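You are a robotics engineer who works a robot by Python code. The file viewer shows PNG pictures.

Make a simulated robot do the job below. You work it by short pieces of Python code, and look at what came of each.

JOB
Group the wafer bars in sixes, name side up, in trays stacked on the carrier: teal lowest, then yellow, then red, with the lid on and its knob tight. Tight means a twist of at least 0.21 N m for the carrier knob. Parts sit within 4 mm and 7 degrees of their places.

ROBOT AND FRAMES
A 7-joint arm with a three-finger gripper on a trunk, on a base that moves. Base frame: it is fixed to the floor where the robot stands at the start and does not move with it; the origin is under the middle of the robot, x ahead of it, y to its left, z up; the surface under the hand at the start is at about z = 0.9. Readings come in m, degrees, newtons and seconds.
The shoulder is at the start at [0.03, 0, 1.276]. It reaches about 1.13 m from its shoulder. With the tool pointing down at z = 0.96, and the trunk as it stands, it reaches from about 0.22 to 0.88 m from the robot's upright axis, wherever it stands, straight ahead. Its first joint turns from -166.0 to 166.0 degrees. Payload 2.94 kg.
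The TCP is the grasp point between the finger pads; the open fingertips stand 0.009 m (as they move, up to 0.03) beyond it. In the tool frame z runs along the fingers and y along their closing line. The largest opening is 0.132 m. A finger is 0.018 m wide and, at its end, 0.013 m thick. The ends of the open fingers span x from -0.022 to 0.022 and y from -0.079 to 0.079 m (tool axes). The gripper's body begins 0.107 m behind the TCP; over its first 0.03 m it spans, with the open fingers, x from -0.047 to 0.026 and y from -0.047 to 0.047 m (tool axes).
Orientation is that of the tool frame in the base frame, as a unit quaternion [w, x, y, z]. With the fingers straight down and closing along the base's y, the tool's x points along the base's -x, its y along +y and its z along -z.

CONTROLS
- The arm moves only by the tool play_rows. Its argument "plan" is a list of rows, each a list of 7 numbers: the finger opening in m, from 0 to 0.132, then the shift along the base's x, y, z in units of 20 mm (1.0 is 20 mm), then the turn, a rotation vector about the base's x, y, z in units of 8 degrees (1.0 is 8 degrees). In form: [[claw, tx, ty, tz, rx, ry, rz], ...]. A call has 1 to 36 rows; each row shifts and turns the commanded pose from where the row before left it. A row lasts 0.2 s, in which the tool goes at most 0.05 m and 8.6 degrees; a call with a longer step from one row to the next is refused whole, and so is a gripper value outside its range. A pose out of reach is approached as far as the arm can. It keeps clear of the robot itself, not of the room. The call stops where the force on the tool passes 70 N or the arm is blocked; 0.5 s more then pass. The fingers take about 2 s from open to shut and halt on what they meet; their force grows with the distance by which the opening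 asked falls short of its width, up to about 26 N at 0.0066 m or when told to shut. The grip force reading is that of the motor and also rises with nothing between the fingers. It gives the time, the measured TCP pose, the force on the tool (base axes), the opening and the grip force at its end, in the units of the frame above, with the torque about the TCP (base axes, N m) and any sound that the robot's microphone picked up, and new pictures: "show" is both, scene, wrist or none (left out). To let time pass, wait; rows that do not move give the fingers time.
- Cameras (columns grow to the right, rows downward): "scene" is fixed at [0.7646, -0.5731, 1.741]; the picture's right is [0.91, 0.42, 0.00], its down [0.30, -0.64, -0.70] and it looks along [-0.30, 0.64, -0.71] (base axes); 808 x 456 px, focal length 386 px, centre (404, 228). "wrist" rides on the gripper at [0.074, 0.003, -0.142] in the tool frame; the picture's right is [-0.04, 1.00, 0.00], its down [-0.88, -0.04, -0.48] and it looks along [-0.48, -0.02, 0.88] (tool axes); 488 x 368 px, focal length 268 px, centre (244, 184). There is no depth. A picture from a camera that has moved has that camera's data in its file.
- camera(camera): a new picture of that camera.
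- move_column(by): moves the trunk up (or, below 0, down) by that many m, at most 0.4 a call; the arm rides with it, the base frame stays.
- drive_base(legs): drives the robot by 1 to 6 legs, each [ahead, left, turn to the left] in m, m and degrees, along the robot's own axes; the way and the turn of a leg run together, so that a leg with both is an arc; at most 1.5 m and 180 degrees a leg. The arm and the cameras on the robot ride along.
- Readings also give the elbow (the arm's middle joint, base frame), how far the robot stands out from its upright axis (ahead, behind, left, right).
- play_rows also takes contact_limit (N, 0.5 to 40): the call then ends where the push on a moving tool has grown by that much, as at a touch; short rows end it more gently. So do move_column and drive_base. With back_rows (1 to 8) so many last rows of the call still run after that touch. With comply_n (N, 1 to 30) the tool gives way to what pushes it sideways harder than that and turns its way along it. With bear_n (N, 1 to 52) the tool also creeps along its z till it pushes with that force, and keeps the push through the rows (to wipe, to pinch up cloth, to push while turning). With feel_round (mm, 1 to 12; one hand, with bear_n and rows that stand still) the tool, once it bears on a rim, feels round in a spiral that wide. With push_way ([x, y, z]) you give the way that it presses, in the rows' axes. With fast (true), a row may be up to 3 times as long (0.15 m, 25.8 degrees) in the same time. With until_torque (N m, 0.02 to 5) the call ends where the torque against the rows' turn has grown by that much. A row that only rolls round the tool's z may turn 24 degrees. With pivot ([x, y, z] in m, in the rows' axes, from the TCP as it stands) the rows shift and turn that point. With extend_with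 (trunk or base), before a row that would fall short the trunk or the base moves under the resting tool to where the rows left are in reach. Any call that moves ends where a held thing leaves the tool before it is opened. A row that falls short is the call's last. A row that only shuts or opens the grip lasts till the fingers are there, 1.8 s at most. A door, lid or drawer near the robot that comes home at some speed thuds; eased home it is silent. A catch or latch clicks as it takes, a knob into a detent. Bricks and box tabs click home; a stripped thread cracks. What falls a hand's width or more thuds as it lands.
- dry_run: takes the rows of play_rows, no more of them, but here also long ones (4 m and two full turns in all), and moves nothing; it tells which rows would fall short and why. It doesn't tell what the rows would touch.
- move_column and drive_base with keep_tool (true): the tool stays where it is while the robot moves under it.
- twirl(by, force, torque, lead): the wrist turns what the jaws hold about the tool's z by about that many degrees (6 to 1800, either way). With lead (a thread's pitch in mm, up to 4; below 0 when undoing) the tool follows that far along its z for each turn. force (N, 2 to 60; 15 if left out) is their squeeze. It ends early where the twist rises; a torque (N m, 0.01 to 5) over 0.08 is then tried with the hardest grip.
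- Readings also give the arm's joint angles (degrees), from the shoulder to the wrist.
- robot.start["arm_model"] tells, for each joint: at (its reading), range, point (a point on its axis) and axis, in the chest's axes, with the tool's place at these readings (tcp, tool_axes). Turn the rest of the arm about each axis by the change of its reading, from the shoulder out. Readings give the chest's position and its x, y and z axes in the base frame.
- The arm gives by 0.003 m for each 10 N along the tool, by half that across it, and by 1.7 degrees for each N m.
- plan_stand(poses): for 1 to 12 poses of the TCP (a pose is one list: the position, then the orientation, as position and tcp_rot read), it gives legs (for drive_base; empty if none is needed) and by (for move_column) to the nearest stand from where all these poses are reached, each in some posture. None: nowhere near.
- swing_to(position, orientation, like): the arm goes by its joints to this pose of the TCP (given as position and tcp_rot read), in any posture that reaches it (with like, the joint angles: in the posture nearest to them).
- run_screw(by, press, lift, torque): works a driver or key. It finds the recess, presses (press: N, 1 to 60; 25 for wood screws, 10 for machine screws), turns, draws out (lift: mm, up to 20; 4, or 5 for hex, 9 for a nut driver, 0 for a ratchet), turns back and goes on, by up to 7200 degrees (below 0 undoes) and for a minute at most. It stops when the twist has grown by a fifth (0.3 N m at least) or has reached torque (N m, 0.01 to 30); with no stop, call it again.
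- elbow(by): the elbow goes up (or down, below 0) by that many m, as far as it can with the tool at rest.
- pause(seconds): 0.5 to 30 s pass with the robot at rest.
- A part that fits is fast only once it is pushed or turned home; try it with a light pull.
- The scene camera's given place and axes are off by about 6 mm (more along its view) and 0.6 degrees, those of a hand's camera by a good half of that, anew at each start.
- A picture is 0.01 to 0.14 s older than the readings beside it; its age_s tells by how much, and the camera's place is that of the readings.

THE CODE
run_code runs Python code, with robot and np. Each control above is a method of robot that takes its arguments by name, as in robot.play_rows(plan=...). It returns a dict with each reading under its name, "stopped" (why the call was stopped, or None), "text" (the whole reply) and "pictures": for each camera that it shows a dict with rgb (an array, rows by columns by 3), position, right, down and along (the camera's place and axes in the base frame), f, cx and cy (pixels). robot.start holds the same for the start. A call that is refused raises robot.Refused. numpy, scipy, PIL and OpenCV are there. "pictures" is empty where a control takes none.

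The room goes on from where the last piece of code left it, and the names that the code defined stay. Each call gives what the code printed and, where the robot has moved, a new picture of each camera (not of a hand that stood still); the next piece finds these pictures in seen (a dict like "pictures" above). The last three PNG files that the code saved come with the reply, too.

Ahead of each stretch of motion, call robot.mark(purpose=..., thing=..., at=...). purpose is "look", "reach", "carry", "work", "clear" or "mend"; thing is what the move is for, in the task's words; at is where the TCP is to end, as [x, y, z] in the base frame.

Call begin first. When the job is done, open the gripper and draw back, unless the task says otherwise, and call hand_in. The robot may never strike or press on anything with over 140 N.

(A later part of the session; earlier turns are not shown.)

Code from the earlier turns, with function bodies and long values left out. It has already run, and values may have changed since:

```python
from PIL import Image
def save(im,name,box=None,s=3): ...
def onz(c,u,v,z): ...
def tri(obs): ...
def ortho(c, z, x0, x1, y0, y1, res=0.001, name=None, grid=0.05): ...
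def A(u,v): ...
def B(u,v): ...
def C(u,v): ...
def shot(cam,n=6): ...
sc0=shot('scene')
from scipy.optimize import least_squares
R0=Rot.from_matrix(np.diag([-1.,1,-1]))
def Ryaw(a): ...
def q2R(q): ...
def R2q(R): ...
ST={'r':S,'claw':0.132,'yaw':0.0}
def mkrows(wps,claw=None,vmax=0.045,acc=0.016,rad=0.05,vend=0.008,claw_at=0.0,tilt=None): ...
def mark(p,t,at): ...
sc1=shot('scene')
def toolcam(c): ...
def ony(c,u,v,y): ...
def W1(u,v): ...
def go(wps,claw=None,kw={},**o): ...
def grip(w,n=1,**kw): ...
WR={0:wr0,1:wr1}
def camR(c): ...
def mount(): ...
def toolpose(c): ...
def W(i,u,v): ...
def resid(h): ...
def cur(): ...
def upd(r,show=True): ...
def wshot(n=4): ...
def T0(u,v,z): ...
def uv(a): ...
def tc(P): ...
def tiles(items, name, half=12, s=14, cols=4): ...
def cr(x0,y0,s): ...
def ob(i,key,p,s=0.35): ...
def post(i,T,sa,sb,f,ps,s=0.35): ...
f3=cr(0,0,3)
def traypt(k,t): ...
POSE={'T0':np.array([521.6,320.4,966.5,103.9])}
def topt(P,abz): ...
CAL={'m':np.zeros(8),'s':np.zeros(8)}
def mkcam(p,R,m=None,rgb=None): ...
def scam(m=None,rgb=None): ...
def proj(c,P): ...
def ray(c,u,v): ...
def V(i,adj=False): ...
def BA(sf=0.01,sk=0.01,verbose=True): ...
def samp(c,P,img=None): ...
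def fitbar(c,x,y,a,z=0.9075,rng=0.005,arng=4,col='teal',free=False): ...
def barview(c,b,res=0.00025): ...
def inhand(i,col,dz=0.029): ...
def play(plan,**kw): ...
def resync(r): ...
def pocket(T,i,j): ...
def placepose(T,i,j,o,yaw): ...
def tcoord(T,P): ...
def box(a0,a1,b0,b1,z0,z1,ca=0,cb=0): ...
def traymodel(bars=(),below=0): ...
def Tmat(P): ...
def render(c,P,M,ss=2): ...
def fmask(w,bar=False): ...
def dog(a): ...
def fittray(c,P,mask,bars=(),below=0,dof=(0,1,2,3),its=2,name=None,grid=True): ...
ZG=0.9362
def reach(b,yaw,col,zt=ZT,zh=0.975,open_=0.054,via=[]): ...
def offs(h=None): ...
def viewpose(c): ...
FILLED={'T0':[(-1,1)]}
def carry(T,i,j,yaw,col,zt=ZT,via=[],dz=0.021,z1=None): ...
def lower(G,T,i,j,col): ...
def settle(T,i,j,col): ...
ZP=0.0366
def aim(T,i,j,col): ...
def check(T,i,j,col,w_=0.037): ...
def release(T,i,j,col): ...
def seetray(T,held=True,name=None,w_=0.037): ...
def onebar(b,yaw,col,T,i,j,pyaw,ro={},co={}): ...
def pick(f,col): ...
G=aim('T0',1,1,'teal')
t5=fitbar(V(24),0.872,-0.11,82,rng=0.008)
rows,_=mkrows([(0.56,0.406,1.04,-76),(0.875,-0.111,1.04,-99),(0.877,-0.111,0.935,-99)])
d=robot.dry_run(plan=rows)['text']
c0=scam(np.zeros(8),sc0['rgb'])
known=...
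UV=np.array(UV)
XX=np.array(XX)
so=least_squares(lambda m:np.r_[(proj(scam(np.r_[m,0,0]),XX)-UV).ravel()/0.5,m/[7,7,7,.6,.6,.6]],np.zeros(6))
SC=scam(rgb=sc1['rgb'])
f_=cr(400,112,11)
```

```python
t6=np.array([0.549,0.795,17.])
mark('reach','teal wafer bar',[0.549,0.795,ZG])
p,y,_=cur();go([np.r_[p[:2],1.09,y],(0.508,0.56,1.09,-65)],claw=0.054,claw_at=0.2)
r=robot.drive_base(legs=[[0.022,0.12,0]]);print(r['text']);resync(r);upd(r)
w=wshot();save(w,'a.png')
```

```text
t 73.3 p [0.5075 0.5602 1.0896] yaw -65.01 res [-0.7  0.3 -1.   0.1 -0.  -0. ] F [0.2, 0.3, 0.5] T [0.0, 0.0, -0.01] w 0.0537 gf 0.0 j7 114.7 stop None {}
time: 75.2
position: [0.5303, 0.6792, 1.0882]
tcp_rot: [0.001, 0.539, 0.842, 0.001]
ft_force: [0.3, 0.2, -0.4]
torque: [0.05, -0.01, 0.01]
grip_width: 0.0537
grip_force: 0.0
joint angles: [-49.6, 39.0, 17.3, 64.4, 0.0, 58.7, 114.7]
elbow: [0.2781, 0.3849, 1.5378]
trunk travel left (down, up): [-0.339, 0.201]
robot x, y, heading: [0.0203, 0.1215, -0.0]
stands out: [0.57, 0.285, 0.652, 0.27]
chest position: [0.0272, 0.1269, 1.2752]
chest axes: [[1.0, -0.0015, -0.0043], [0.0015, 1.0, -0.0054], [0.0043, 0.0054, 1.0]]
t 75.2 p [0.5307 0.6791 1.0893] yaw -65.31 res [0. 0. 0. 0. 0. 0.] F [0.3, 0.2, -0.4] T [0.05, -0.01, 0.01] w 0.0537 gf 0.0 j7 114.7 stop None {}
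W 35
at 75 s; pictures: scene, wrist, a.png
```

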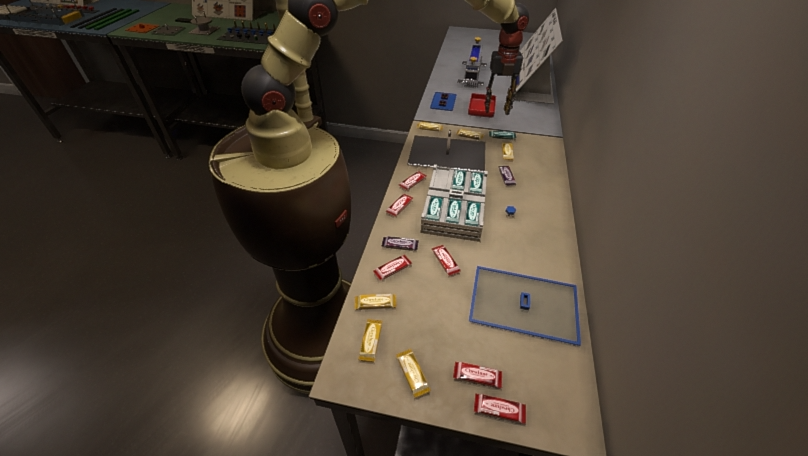

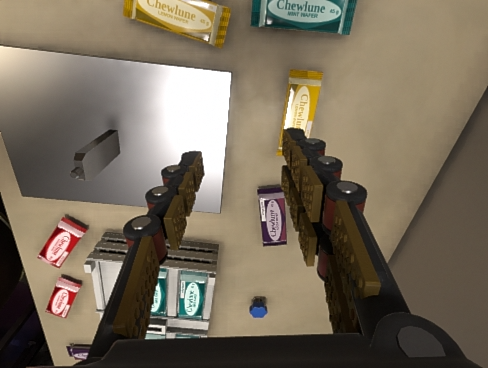

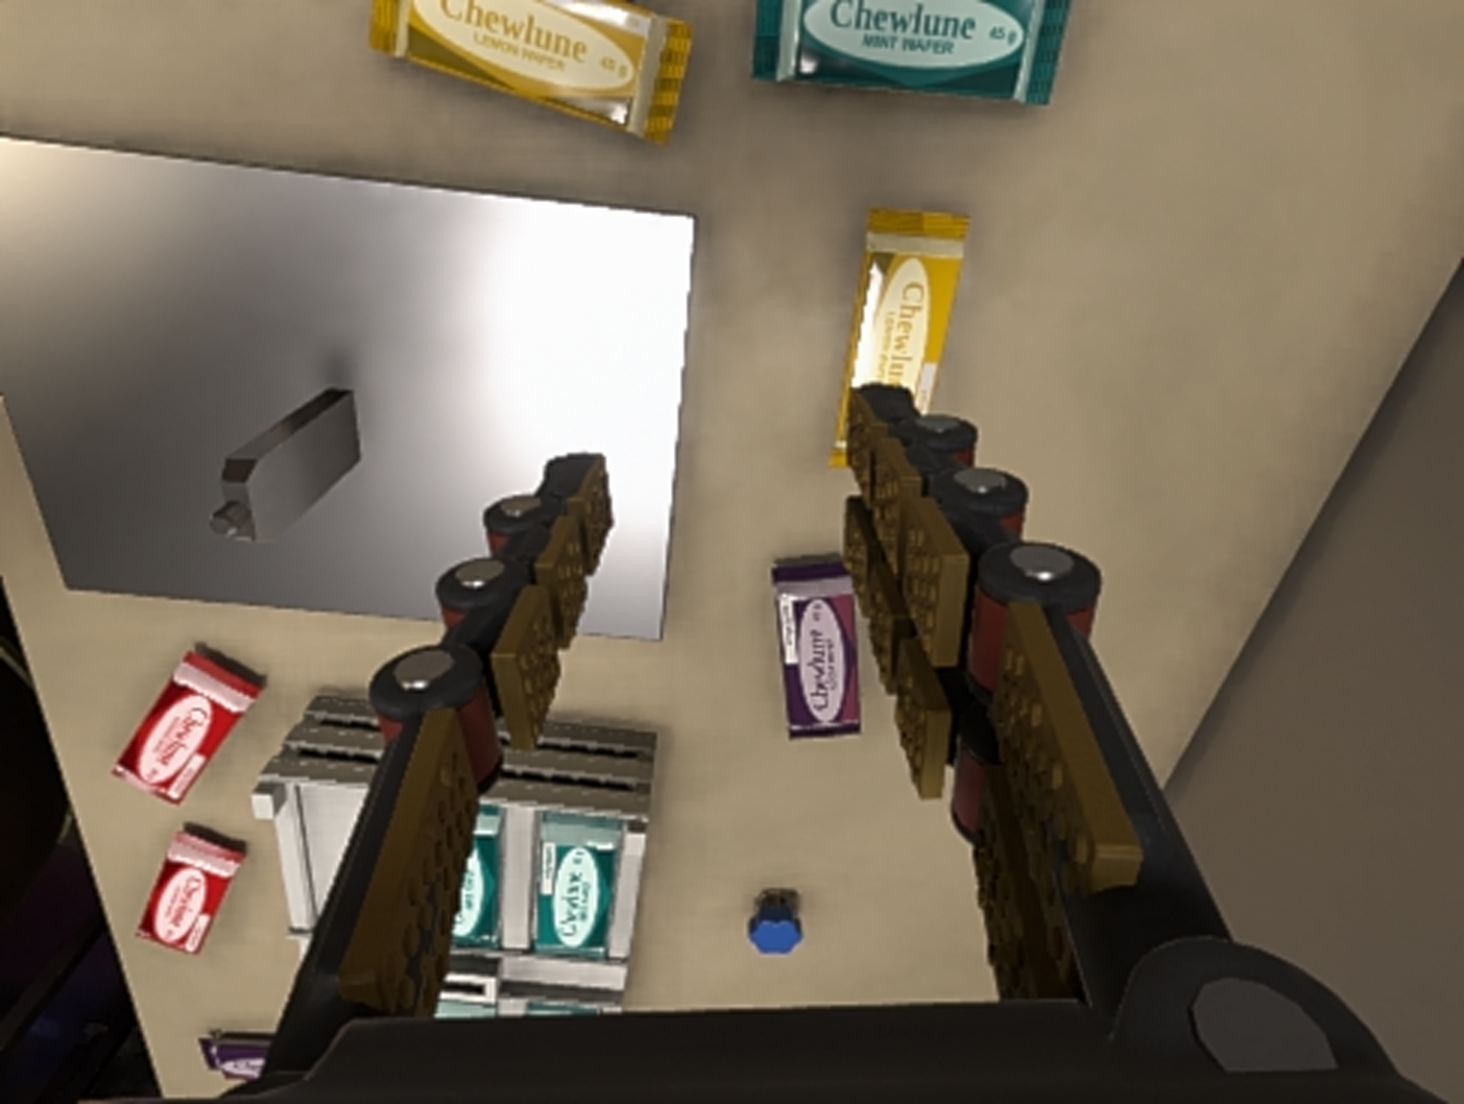

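```python
c=V(35);save(c,'b.png',(60,120,130,190),16)
a_,b_=onz(c,752/3,78/3,.9075),onz(c,1049/3,105/3,.9075);an=np.degrees(np.arctan2(*(b_-a_)[1::-1]));m=(a_+b_)[:2]/2+uv(an+90)*0.019;print(a_,b_,an,m)
print([onz(c,u/3,v/3,0.908) for u,v in[(695,215),(660,639),(67,588)]],onz(c,776/3,934/3,0.9228))
y4=fitbar(c,0.597,0.69,102.5,col='yellow');print(y4)
p,y,_=cur()
go([np.r_[m,1.02,an],np.r_[m,0.975,an]],rad=0.04,vend=0.004)
w=wshot();f=fitbar(V(w['i']),m[0],m[1],an,rng=0.012,arng=7);print(f);save(w,'a.png')
```

```text
[0.507  0.7624 0.9075] [0.6073 0.7944 0.9075] 17.70402845141737 [0.5513 0.7965]
[array([0.5044, 0.7139, 0.908 ]), array([0.5566, 0.5297, 0.908 ]), array([0.2921, 0.4547, 0.908 ])] [0.6876 0.3686 0.9228]
[  0.5975   0.6965 107.4893   0.9075   0.241 ]
t 78.5 p [0.5513 0.7969 0.9758] yaw 17.79 res [-0.   0.2  0.6 -0.1  0.2  0.1] F [0.4, -0.1, -0.4] T [0.01, -0.04, -0.01] w 0.0537 gf 0.0 j7 35.6 stop None {}
W 36
[ 0.5496  0.7972 18.0262  0.9075  0.2083]
at 79 s; pictures: scene, wrist, b.png, a.png
```

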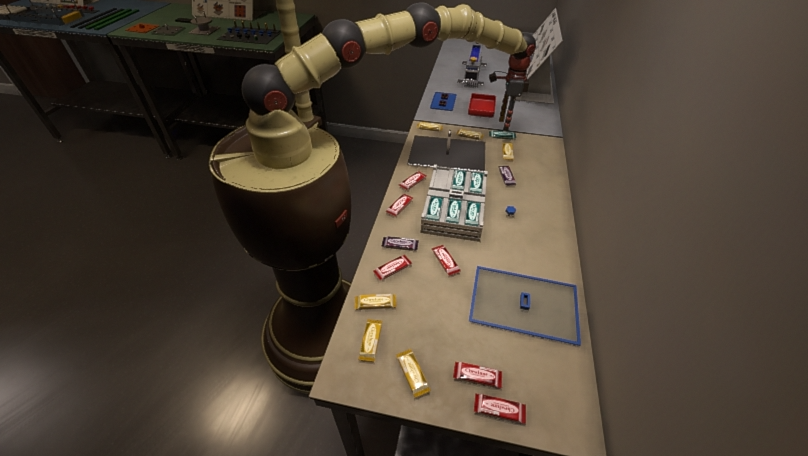

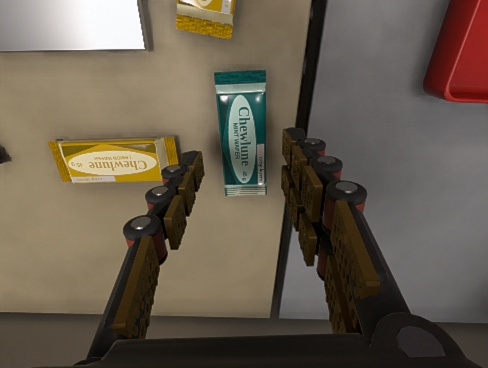

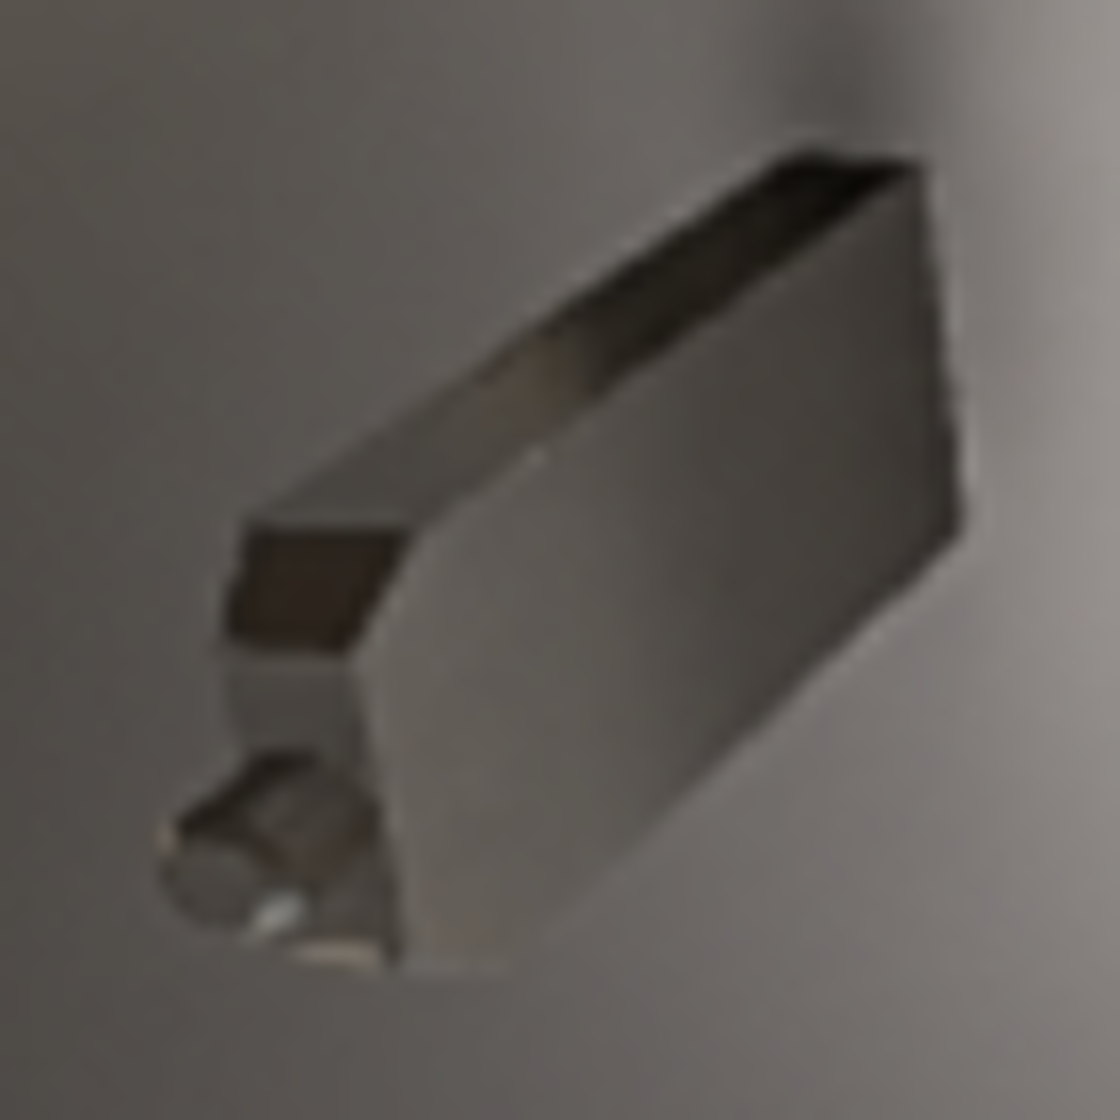

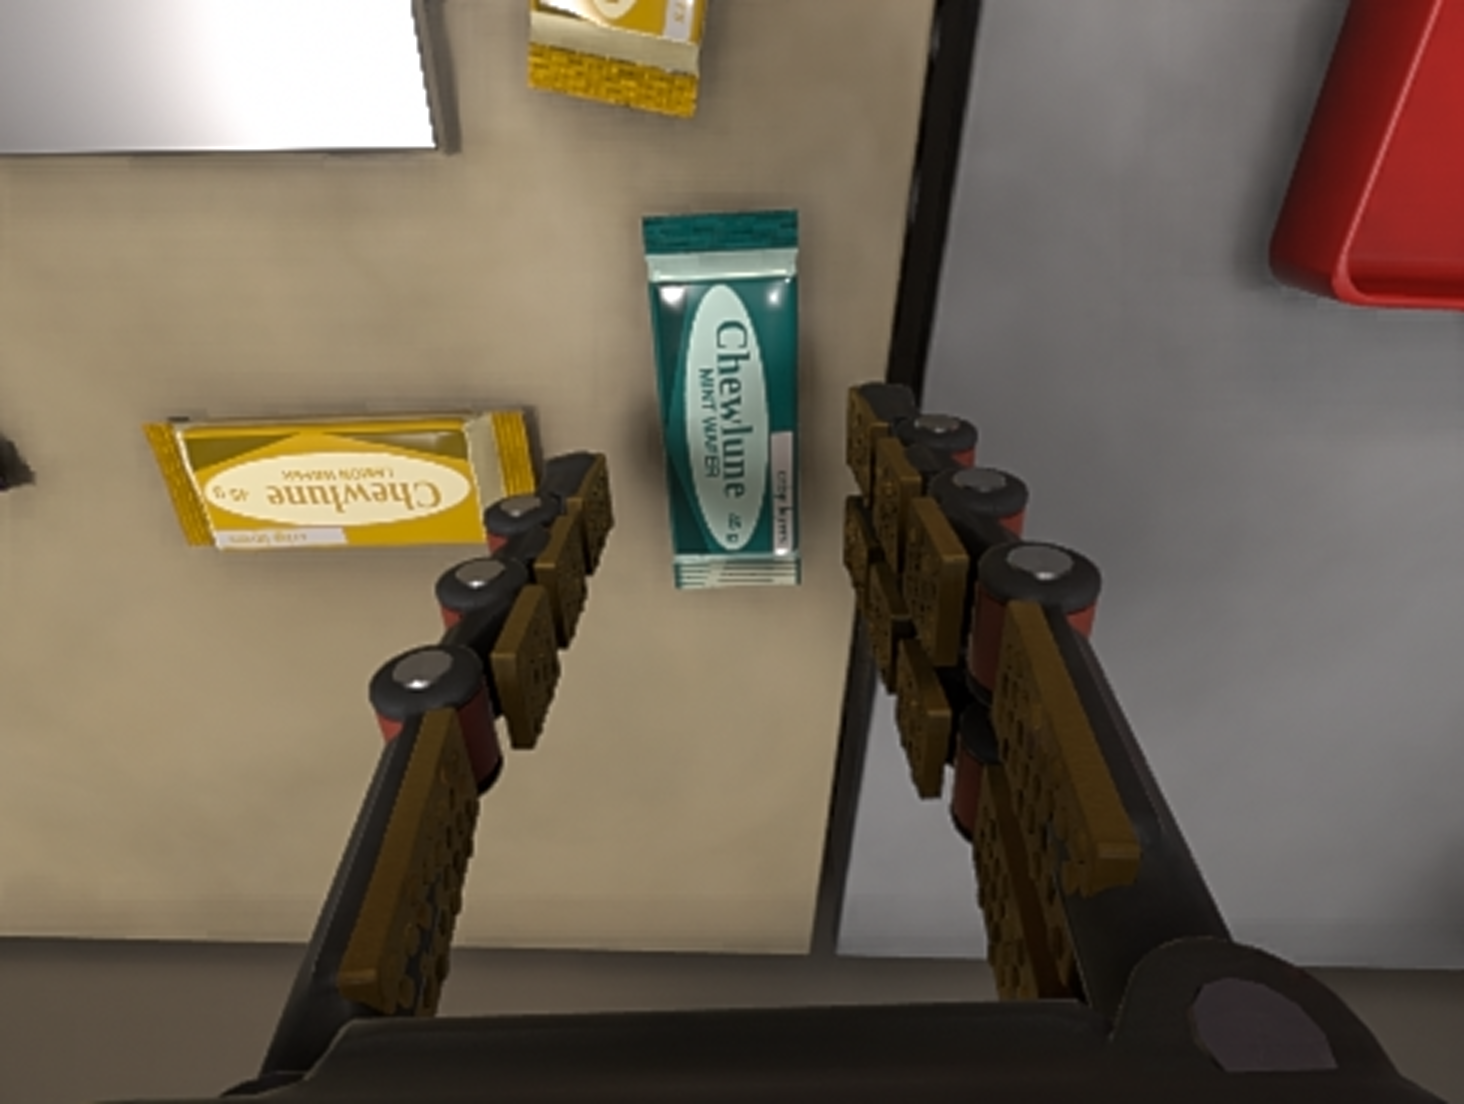

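```python
f[:2]=(f[:2]+m)/2
if pick(f,'teal'):
    G=placepose('T0',1,-1,ST['o'],104);p,y,_=cur();mark('carry','teal wafer bar',G)
    go([np.r_[p[:2],1.05,y],(0.53,0.58,1.075,60),np.r_[G[:2],1.065,G[3]]],rad=[0.05,0.1],vend=0.003)
    w=wshot();save(w,'a.png');save(w,'b.png',(190,225,310,345),9);o,im=inhand(w['i'],'teal');print(o);Image.fromarray(np.hstack([im,inhand(w['i']-1,'teal')[1]])).save('c.png')
```

```text
t 80.0 p [0.5506 0.7966 0.9358] yaw 18.11 res [ 0.1 -0.2 -0.5  0.   0.   0.1] F [0.0, 0.6, 0.6] T [-0.02, 0.01, 0.01] w 0.0537 gf 0.1 j7 35.4 stop None {}
t 81.2 p [0.5499 0.7963 0.9357] yaw 18.16 res [-0.8 -0.3 -0.2 -0.  -0.2  0.1] F [-0.05, 0.0, 0.12] T [-0.02, 0.01, 0.01] w 0.0369 gf 9.1 j7 35.6 stop None {}
W 37
in hand [-0.0012 -0.0001 -0.0324]
t 84.7 p [0.4509 0.3801 1.065 ] yaw 103.66 res [ 0.6 -0.8  0.1  0.   0.1 -0.1] F [0.0, 0.1, -0.2] T [0.01, 0.0, 0.01] w 0.0369 gf 9.6 j7 -70.9 stop None {}
W 38
[-0.0007 -0.0001 -0.0382]
at 85 s; pictures: scene, wrist, a.png, b.png, c.png
```

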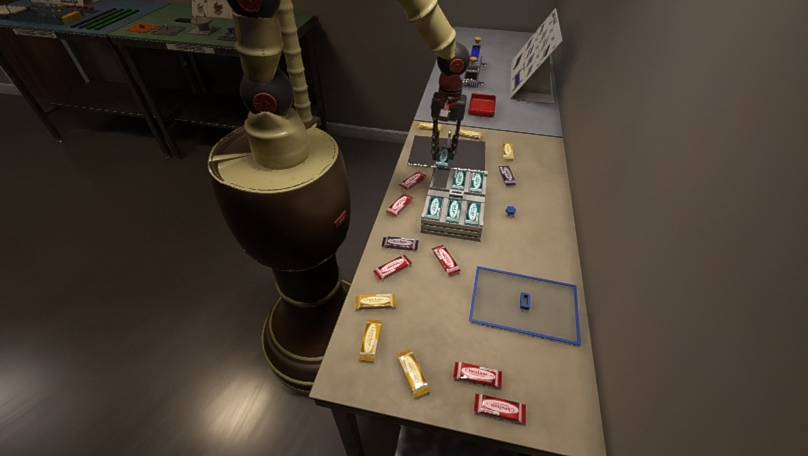

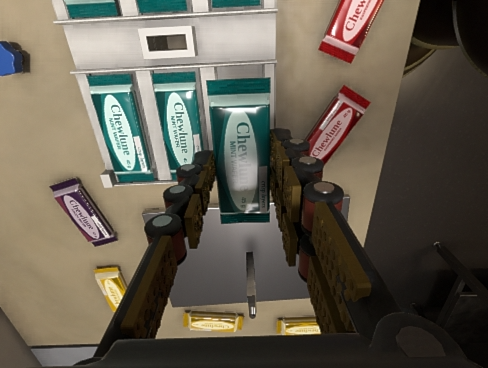

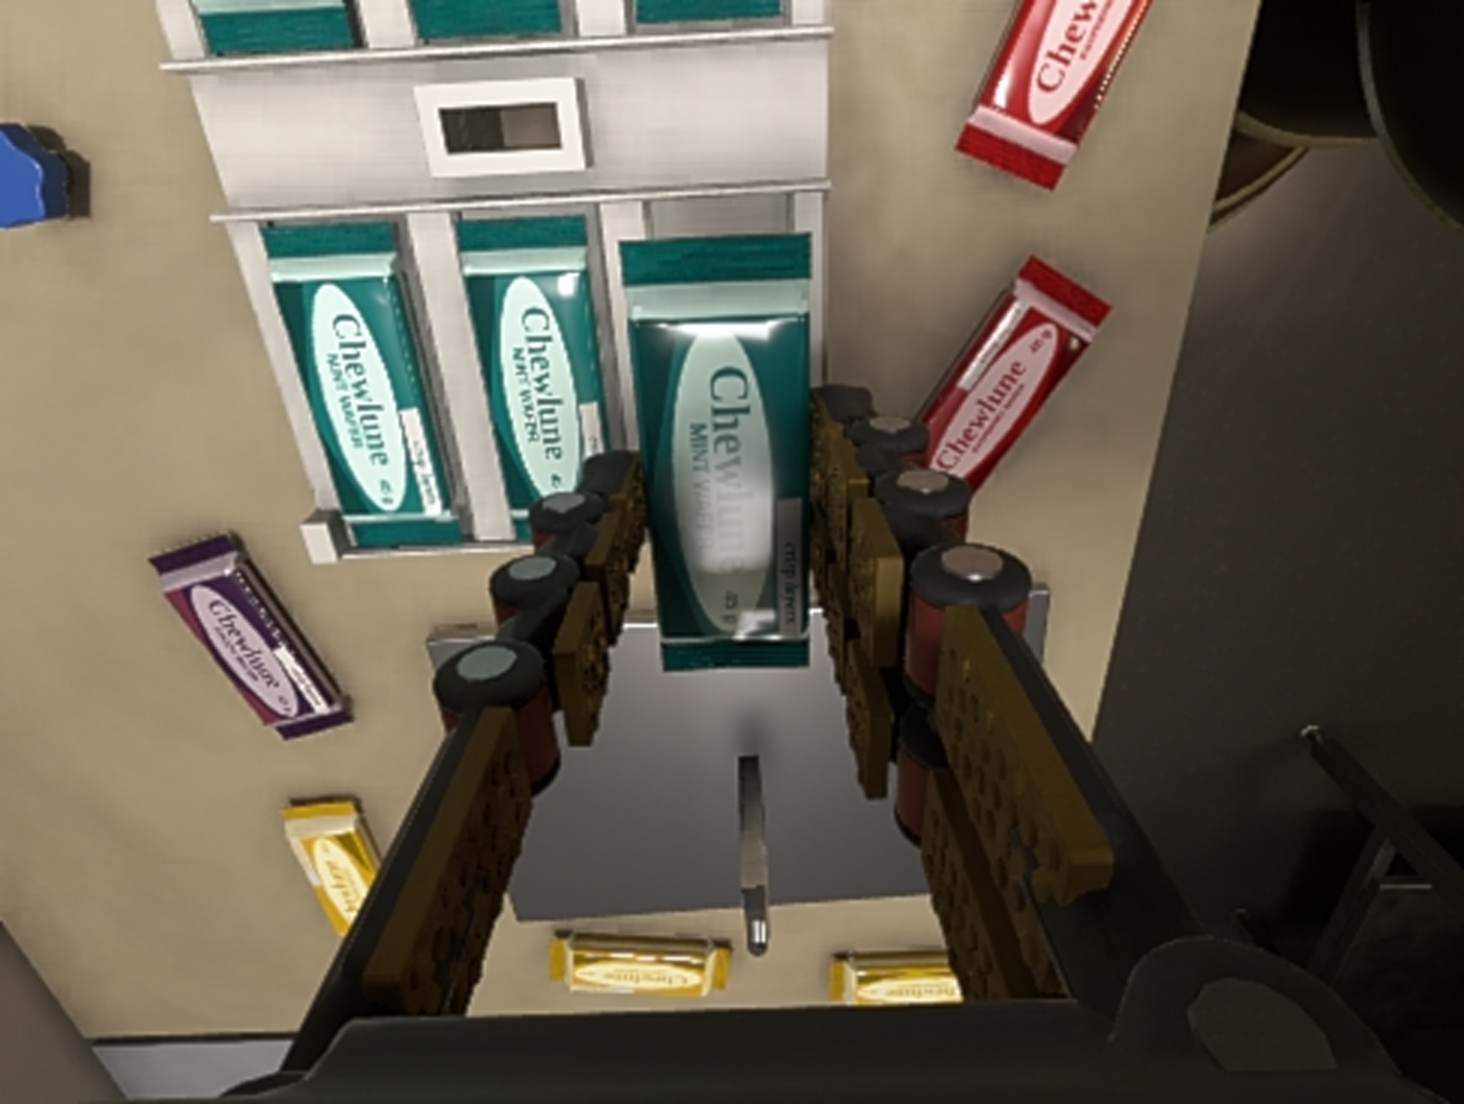

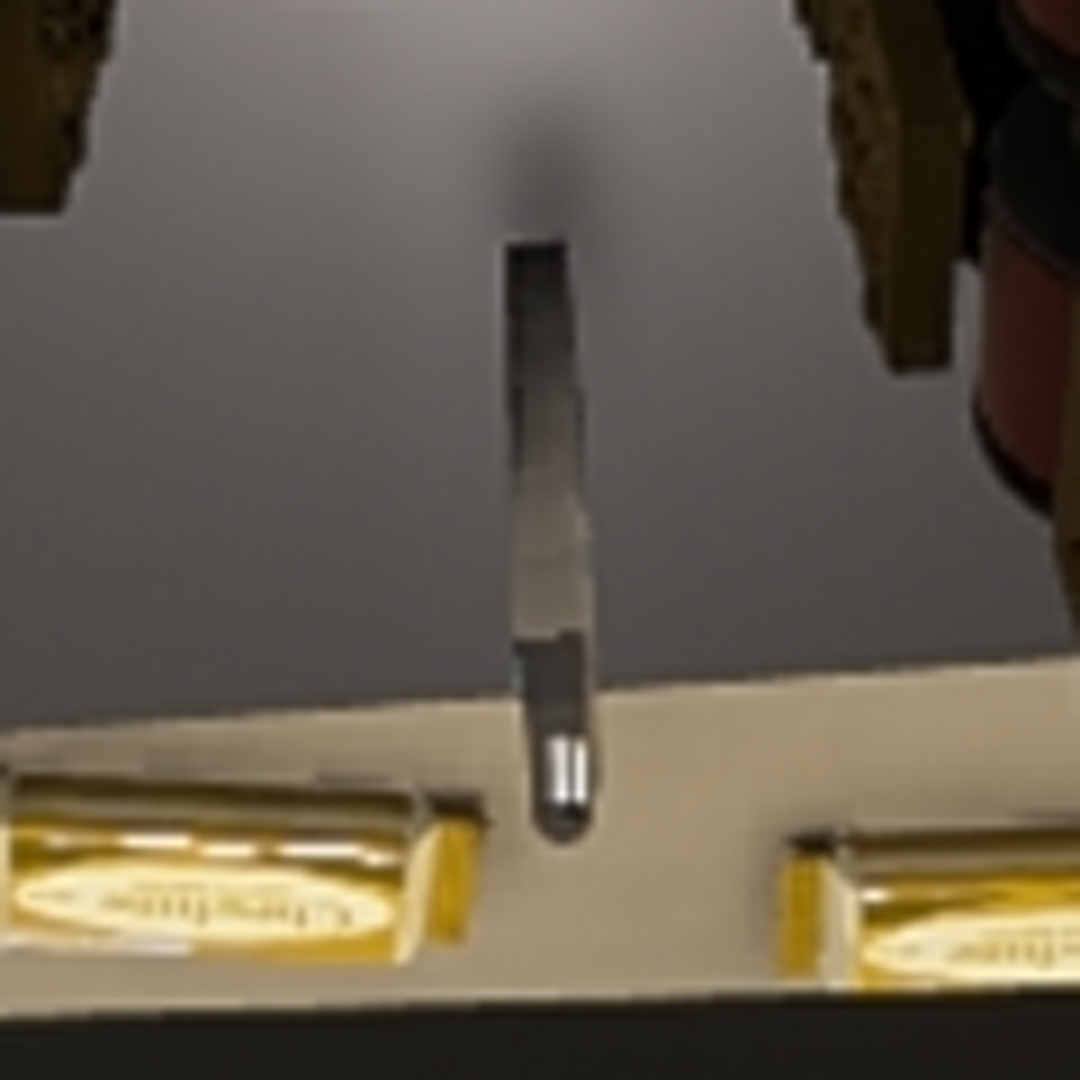

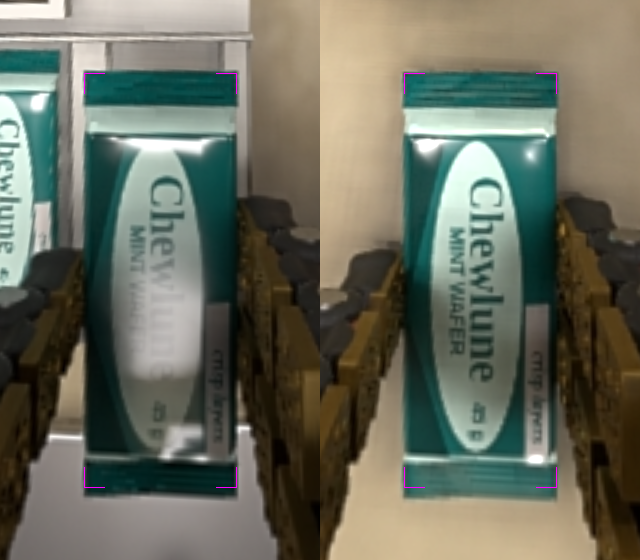

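```python
BL=0.0522
def inhand(i,col):
    p,R=viewpose(WR[i]);c=V(i);M=(R*R0.inv()).as_matrix();y=np.degrees(np.arctan2(M[1,0],M[0,0]))
    b=max([fitbar(c,p[0],p[1],y,p[2]-dz,col=col,free=True,arng=1) for dz in(.026,.029,.032)],key=lambda b:b[4]);ST['dz']=p[2]-b[3]
    return np.r_[(b[:2]-p[:2])@uv(y),(b[:2]-p[:2])@uv(y+90),b[2]-y],barview(c,b)
for i in(4,5,10,11,20,21,25,26,31,32,37,38):print(i,inhand(i,'teal')[0],ST['dz'])
ST['o']=(inhand(37,'teal')[0]+inhand(38,'teal')[0])/2
print(POSE['T0'],fittray(V(38),np.r_[POSE['T0'],0,0],fmask(.037,True),FILLED['T0'],44,dof=range(6)),fittray(V(38),POSE['T0'],fmask(.037,True),FILLED['T0'],44))
```

```text
4 [ 0.0034 -0.0001 -0.029 ] 0.030545239795134793
5 [ 0.0033 -0.0001  0.135 ] 0.030537904781955283
10 [-0.0004 -0.      0.0116] 0.03108702099281313
11 [-0.0011  0.0009 -0.157 ] 0.030521115808027743
20 [-0.0006 -0.0003 -0.1658] 0.02746766901069575
21 [-0.0004 -0.0001 -0.2773] 0.028114895138321216
25 [ 0.     -0.0002 -0.0861] 0.029472894757637036
26 [-0.0001 -0.     -0.0889] 0.029757020638371712
31 [0.0023 0.0001 0.0538] 0.030045391149132294
32 [0.0019 0.0003 0.0638] 0.028474419514434524
37 [-0.0008 -0.0001  0.0112] 0.027810139313034887
38 [-0.0003 -0.0001 -0.0377] 0.029458443049924732
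[522.5332 321.6062 966.3    103.6651] (array([522.4342, 321.6195, 966.8151, 103.8271,  -0.2488,   0.0572]), np.float64(0.813)) (array([522.4936, 321.6108, 966.408 , 103.854 ]), np.float64(0.81))
at 85 s; pictures: none, as the robot has not moved
```

```python
def aim(T,i,j,col):
    w,P,s=seetray(T);o,im=inhand(w['i'],col);print('in hand',o)
    if np.all(np.abs(o-ST['o'])<[.0018,.0012,1.5]):o=ST['o']
    else: print('MOVED IN HAND?');ST['s']=0
    if s>0.55:POSE[T][[0,1,3]]+=(P[[0,1,3]]-POSE[T][[0,1,3]])*(0.2 if np.linalg.norm(P[:2]-POSE[T][:2])<3.2 and abs(P[3]-POSE[T][3])<0.8 else 0.85)
    R,t=Tmat(P);Q=(R@[73.3*i,56*j,-17.1]+t)/1e3;Q=0.2*Q+0.8*pocket(T,i,j);a=P[3]+180*np.round((cur()[1]-P[3])/180);y=a-o[2]
    G=np.r_[Q[:2]-uv(y)*o[0]-uv(y+90)*o[1],Q[2]+ZP,y];print('delta',(G-np.r_[cur()[0],cur()[1]])*[1e3,1e3,1e3,1])
    return G
G=placepose('T0',1,-1,ST['o'],103.8);G[3]=103.8
go([G+[0,0,0.018,0]],vmax=0.025,vend=0.005)
if lower(G,'T0',1,-1,'teal'):release('T0',1,-1,'teal')
# post
p35=cr(60,120,16);p38=cr(190,225,9)
c35,c38=V(35),V(38)
print('stud top',tri([(c35,*p35(210,882)),(c38,*p38(562,830))]))
print('base -b +a',tri([(c35,*p35(965,535)),(c38,*p38(504,243))]))
print('corners',tri([(c35,695/3,215/3),(c38,517/3,921/3),(V(36),437/3,149/3)]),tri([(c35,660/3,639/3),(c38,427/3,643/3),(V(0),1222/3,412/3)]),tri([(c35,67/3,588/3),(c38,1049/3,597/3)]))
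```

```text
t 86.7 p [0.4509 0.3804 1.0023] yaw 103.84 res [ 0.4  0.4 -1.7  0.1  0.   0.1] F [0.1, -0.3, -0.6] T [0.01, -0.01, 0.03] w 0.0369 gf 9.3 j7 -71.1 stop None {}
t 88.0 p [0.4506 0.3806 0.985 ] yaw 103.84 res [-0.   0.8 -0.4  0.2 -0.   0.1] F [-0.2, 0.2, -0.6] T [-0.02, 0.03, 0.02] w 0.0369 gf 9.4 j7 -71.1 stop None {}
W 39
tray [521.82 320.96 967.46 103.5   -0.75   0.06] 0.73
bar in pocket error [ 1.   0.8 -1.3] in hand [-0.0007 -0.0002  0.1617]
t 89.0 p [0.4505 0.3814 0.9849] yaw 103.86 res [-0.2  1.1 -0.1 -0.4 -0.2  0.1] F [-0.05, -0.1, -0.12] T [0.01, 0.0, 0.03] w 0.0436 gf 0.0 j7 -69.7 stop None {}
W 40
stud top (array([0.3991, 0.5844, 1.0064]), [0.00017954011255208013, 0.00017954011255213092])
base -b +a (array([0.408 , 0.5713, 0.9137]), [0.00010350024826940655, 0.00010350024826950072])
corners (array([0.5036, 0.7143, 0.9109]), [0.00043078336728940165, 0.0001123324871005349, 0.00041461272694493927]) (array([0.5548, 0.533 , 0.9128]), [0.0010557739919510836, 0.000255357500349147, 0.0012652166437361857]) (array([0.2954, 0.4583, 0.9143]), [0.00029069101716435293, 0.0002906910171642971])
at 89 s; pictures: scene, wrist, b.png
```

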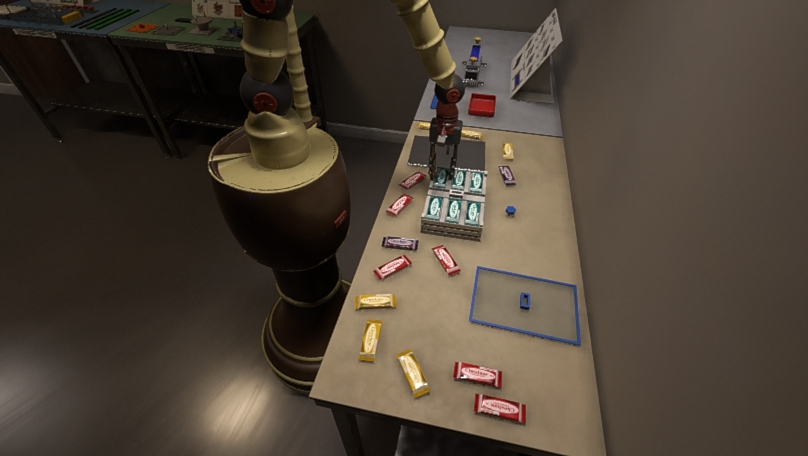

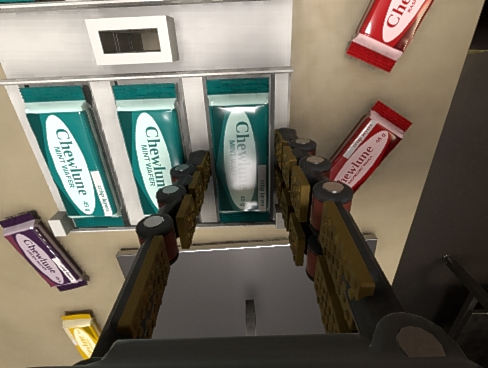

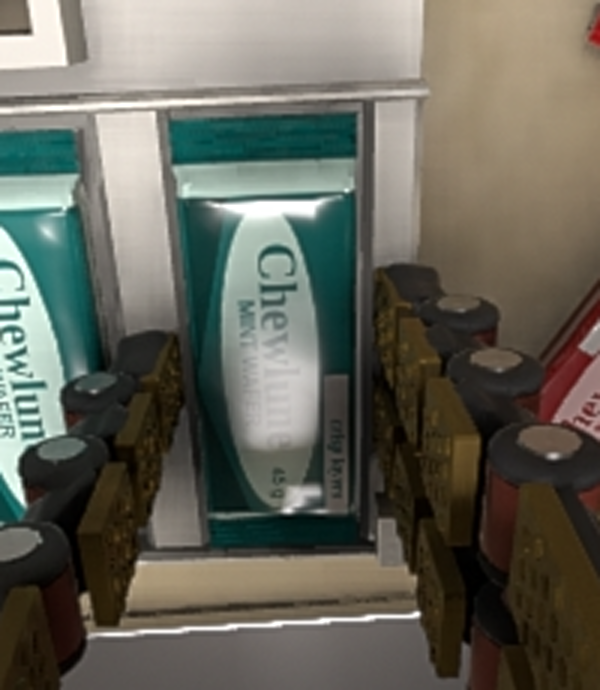

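```python
def postres(x):
    P=x[:4];ha,hb,zs,zt,hb2,zst,La,Lb=x[4:]
    O=[(c35,p35(795,148),(-ha,-hb,0)),(c35,p35(922,162),(ha,-hb,0)),(c35,p35(965,535),(ha,hb,0)),(c35,p35(243,522),(-ha,-hb,zs)),(c35,p35(418,530),(ha,-hb,zs)),(c35,p35(286,655),(0,-hb2,zt)),(c35,p35(340,963),(0,hb2,zt)),(c35,p35(210,882),(0,0,zst)),
       (c38,p38(504,243),(ha,hb,0)),(c38,p38(566,240),(-ha,hb,0)),(c38,p38(513,641),(ha,hb,zs)),(c38,p38(585,632),(-ha,hb,zs)),(c38,p38(562,830),(0,0,zst)),
       (c35,f3(695,215),(La,-Lb,0)),(c35,f3(660,639),(La,Lb,0)),(c35,f3(67,588),(-La,Lb,0)),(c38,f3(517,921),(La,-Lb,0)),(c38,f3(427,643),(La,Lb,0)),(c38,f3(1049,597),(-La,Lb,0)),(V(36),f3(437,149),(La,-Lb,0))]
    return np.ravel([proj(c,topt(P,q))-u for c,u,q in O])
so=least_squares(postres,[399.3,585.3,912.5,15.9,4,14,75,82,8,94,135,93]);print(so.x.round(2),so.fun.round(1));POST=so.x[:4].copy()
T=POSE['T0'];print(T);p,y,_=cur();mark('reach','tray',[T[0]/1e3,T[1]/1e3,0.991])
go([np.r_[p[:2],1.035,y],np.r_[T[:2]/1e3,1.035,T[3]-90],np.r_[T[:2]/1e3,1.012,T[3]-90]],claw=0.033,claw_at=0.25,rad=[0.03,0.03],vend=0.003)
w,P,s=seetray('T0',held=False,name='a.png',w_=0.033)
```

```text
[399.17 585.19 912.78  16.25   4.89  14.76  75.63  83.99  10.2   93.72
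 136.14  94.52] [ 0.  -0.3  0.3 -0.4  0.3 -1.   0.5 -0.6 -0.  -0.1 -0.8 -0.6 -0.3 -0.8
  0.3 -0.6 -0.2  0.1 -0.3 -0.1 -0.2  0.1 -0.   0.6 -0.1  0.6 -0.3 -0.1
  0.3  0.1  0.1  0.4 -0.1  0.8 -1.  -0.6  0.3 -1.9 -1.8 -0.3]
[522.2846 321.3809 966.3    103.6077]
t 92.7 p [0.5218 0.3213 1.0118] yaw 13.62 res [-0.7 -0.2 -0.4  0.   0.1  0.1] F [-0.3, 0.0, -0.1] T [0.02, -0.03, 0.01] w 0.0322 gf 0.0 j7 9.8 stop None {}
W 41
tray [522.87 321.72 966.04 103.71   0.12   0.09] 0.744
at 93 s; pictures: scene, wrist, a.png
```

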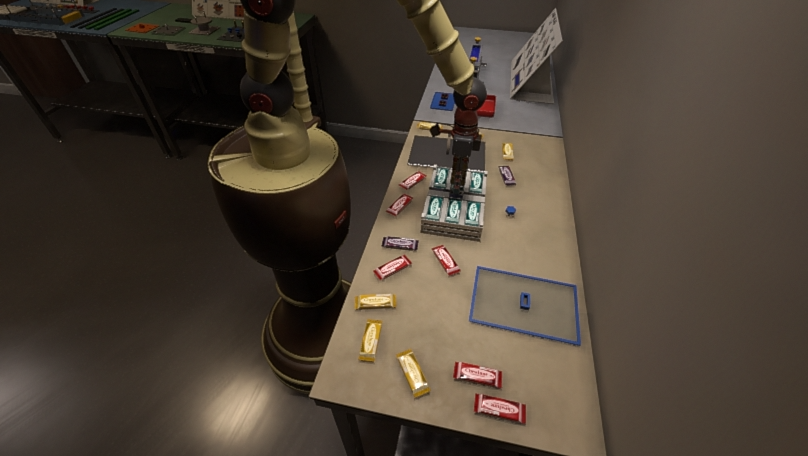

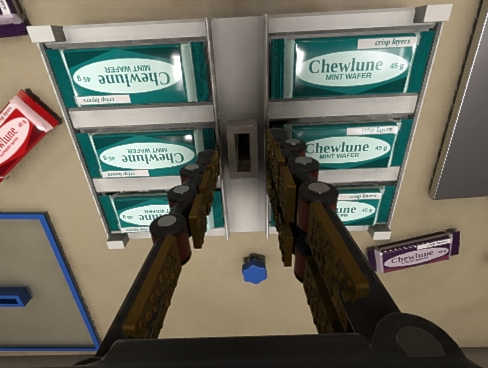

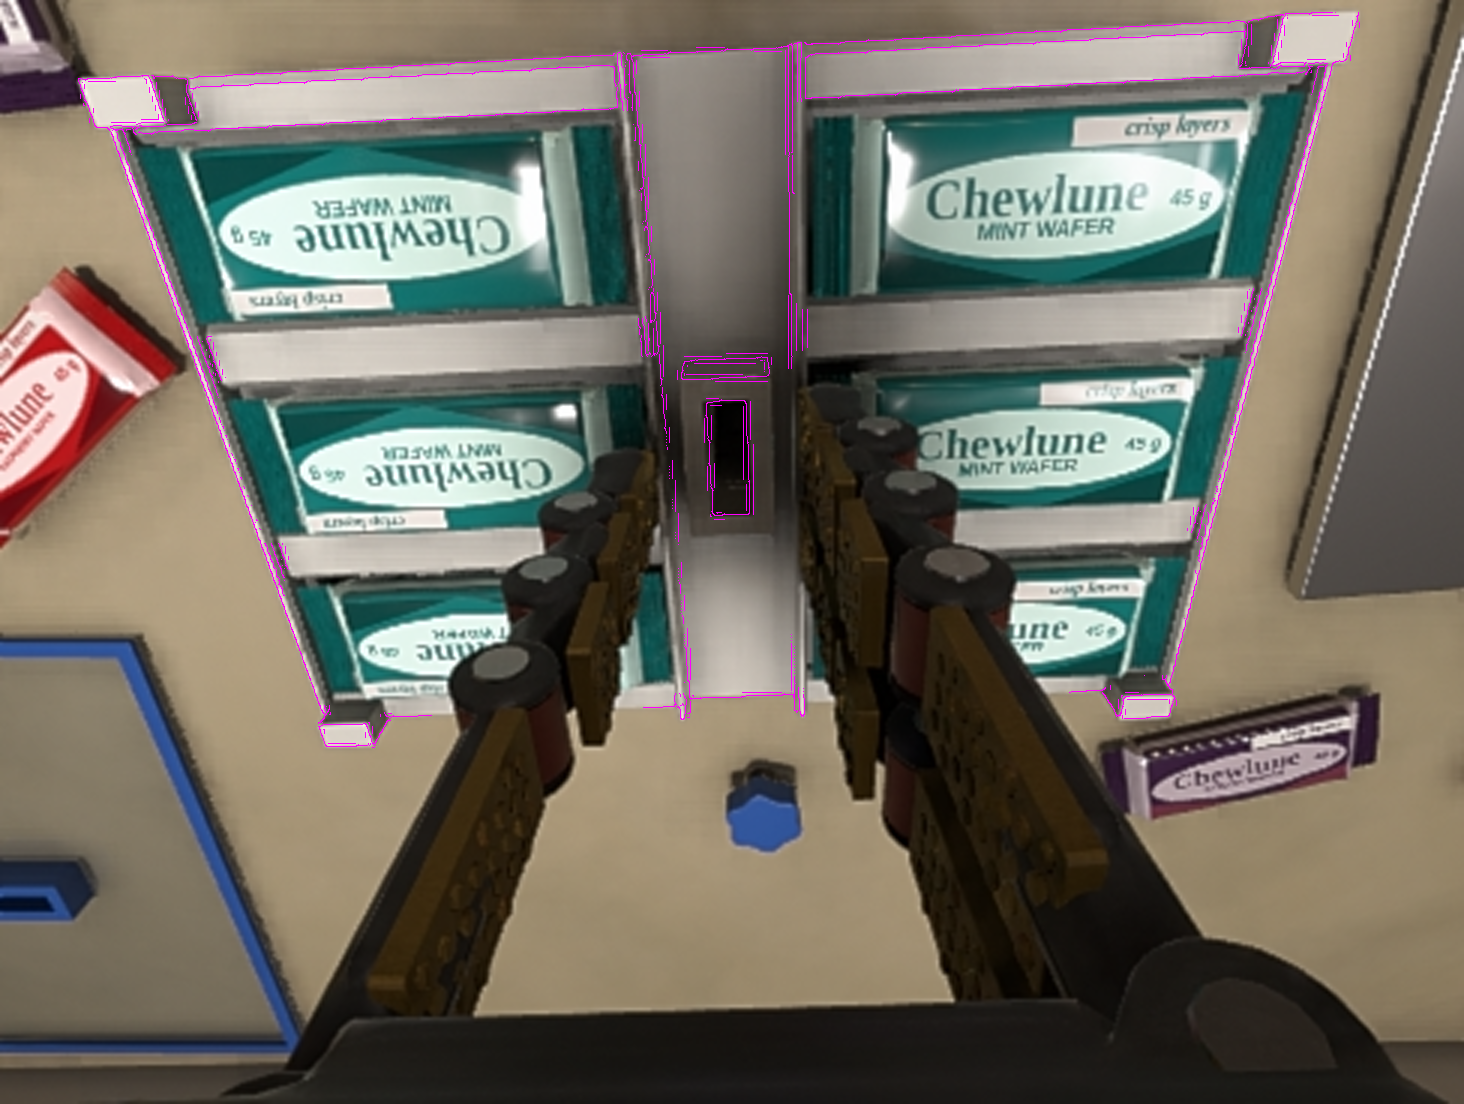

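```python
def traygrip(T,P):
    Q=(POSE[T]+P[:4])/2;z=POSE[T][2]/1e3
    r=go([np.r_[Q[:2]/1e3,z+0.036,Q[3]-90],np.r_[Q[:2]/1e3,z+0.0215,Q[3]-90]],rad=0.004,vmax=0.005,acc=0.0015,vend=0.001,kw=dict(contact_limit=3),tilt='keep')
    ST['claw']=0.0;upd(play([[0.026,0,0,0.03,0,0,0],[0.0,0,0,0,0,0,0]]))
traygrip('T0',P)
w,P,s=seetray('T0',held=False,w_=0.02);save(w,'a.png',(160,80,330,240),7)
```

```text
t 95.0 p [0.5228 0.3217 0.9884] yaw 13.67 res [0.3 0.2 0.  0.  0.  0. ] F [-1.6, 0.1, 0.3] T [0.0, 0.02, 0.02] w 0.0322 gf 0.0 j7 9.8 stop stopped in row 8: the force on the tool changed by as much as was asked; the commanded pose now lies on the row's line, as far along as the tool got {}
t 96.1 p [0.5222 0.3217 0.9888] yaw 13.68 res [-0.9  0.1 -0.2 -0.1  0.1  0. ] F [-0.4, -0.4, 0.6] T [-0.03, 0.06, -0.02] w 0.0222 gf 25.5 j7 9.9 stop None {}
W 42
tray [523.19 321.76 966.32 103.62   0.27  -0.1 ] 0.739
at 96 s; pictures: scene, wrist, a.png
```

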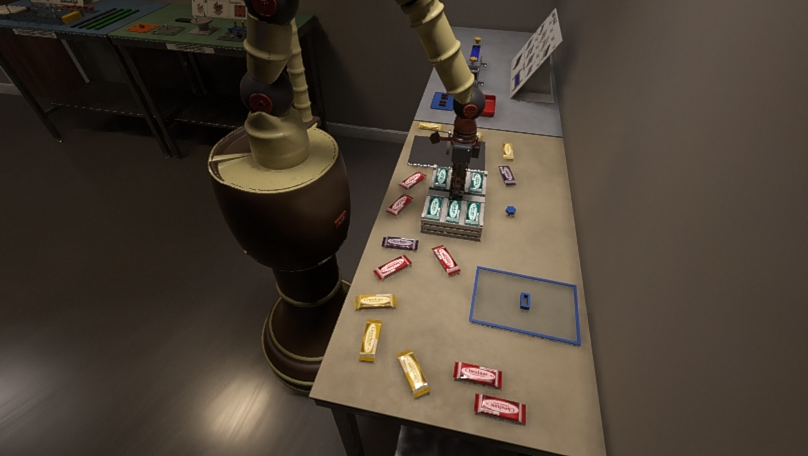

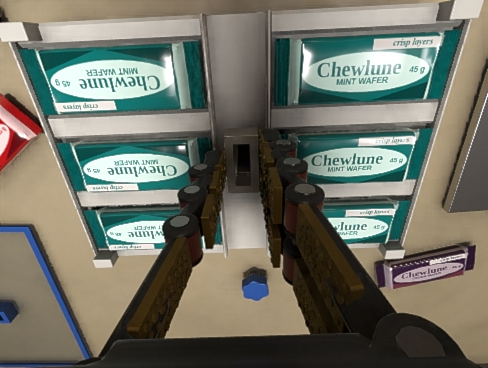

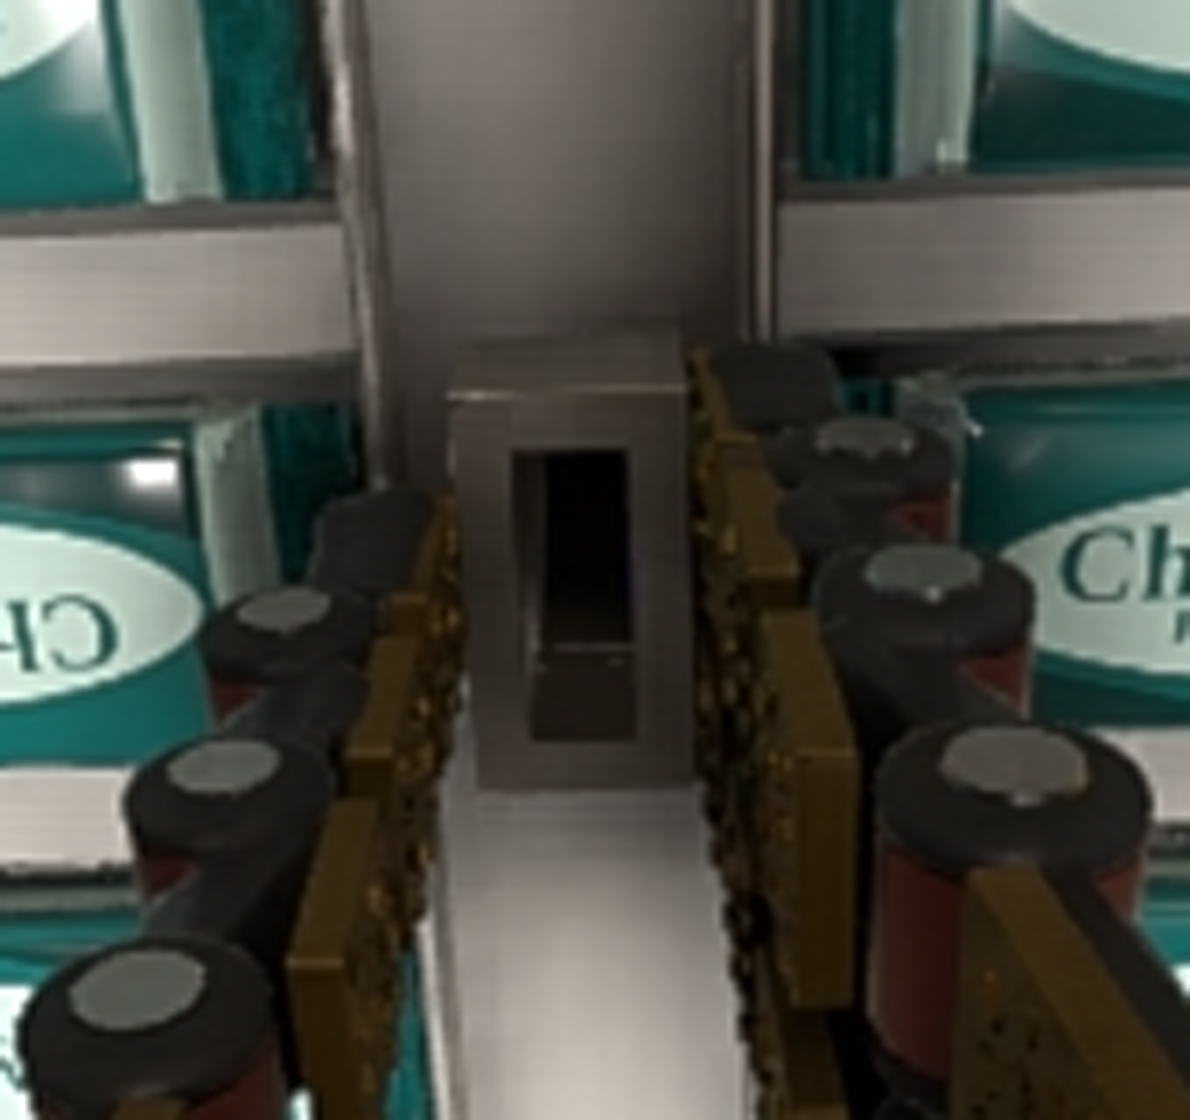

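```python
def heldtray(T,P0=None):
    w=wshot();p,y,R=cur()
    P,s=fittray(V(w['i']),np.r_[p*1e3-[0,0,22.5],y+90,0,0],fmask(0.022),FILLED[T],0,dof=range(6))
    d=P[:3]-p*1e3;o=np.array([d[:2]@uv(y),d[:2]@uv(y+90),d[2],P[3]-90-y,P[4:6]@uv(y),P[4:6]@uv(y+90)]);print('tray in hand',o.round(2),s);return w,P,o
p,y,_=cur();mark('carry','tray',[POST[0]/1e3,POST[1]/1e3,0.957])
go([np.r_[p[:2],p[2]+0.025,y]],vmax=0.012,acc=0.004,vend=0.004,tilt='keep')
w,P,o=heldtray('T0')
```

```text
t 97.6 p [0.5227 0.3217 1.0144] yaw 13.69 res [ 0.8 -0.1  0.8 -0.1  0.1  0. ] F [0.7, 0.0, -4.5] T [-0.01, -0.01, 0.01] w 0.0222 gf 26.4 j7 9.8 stop None {}
W 43
tray in hand [  0.99  -0.15 -22.42  -0.04   0.2   -0.03] 0.701
at 98 s; pictures: scene, wrist
```

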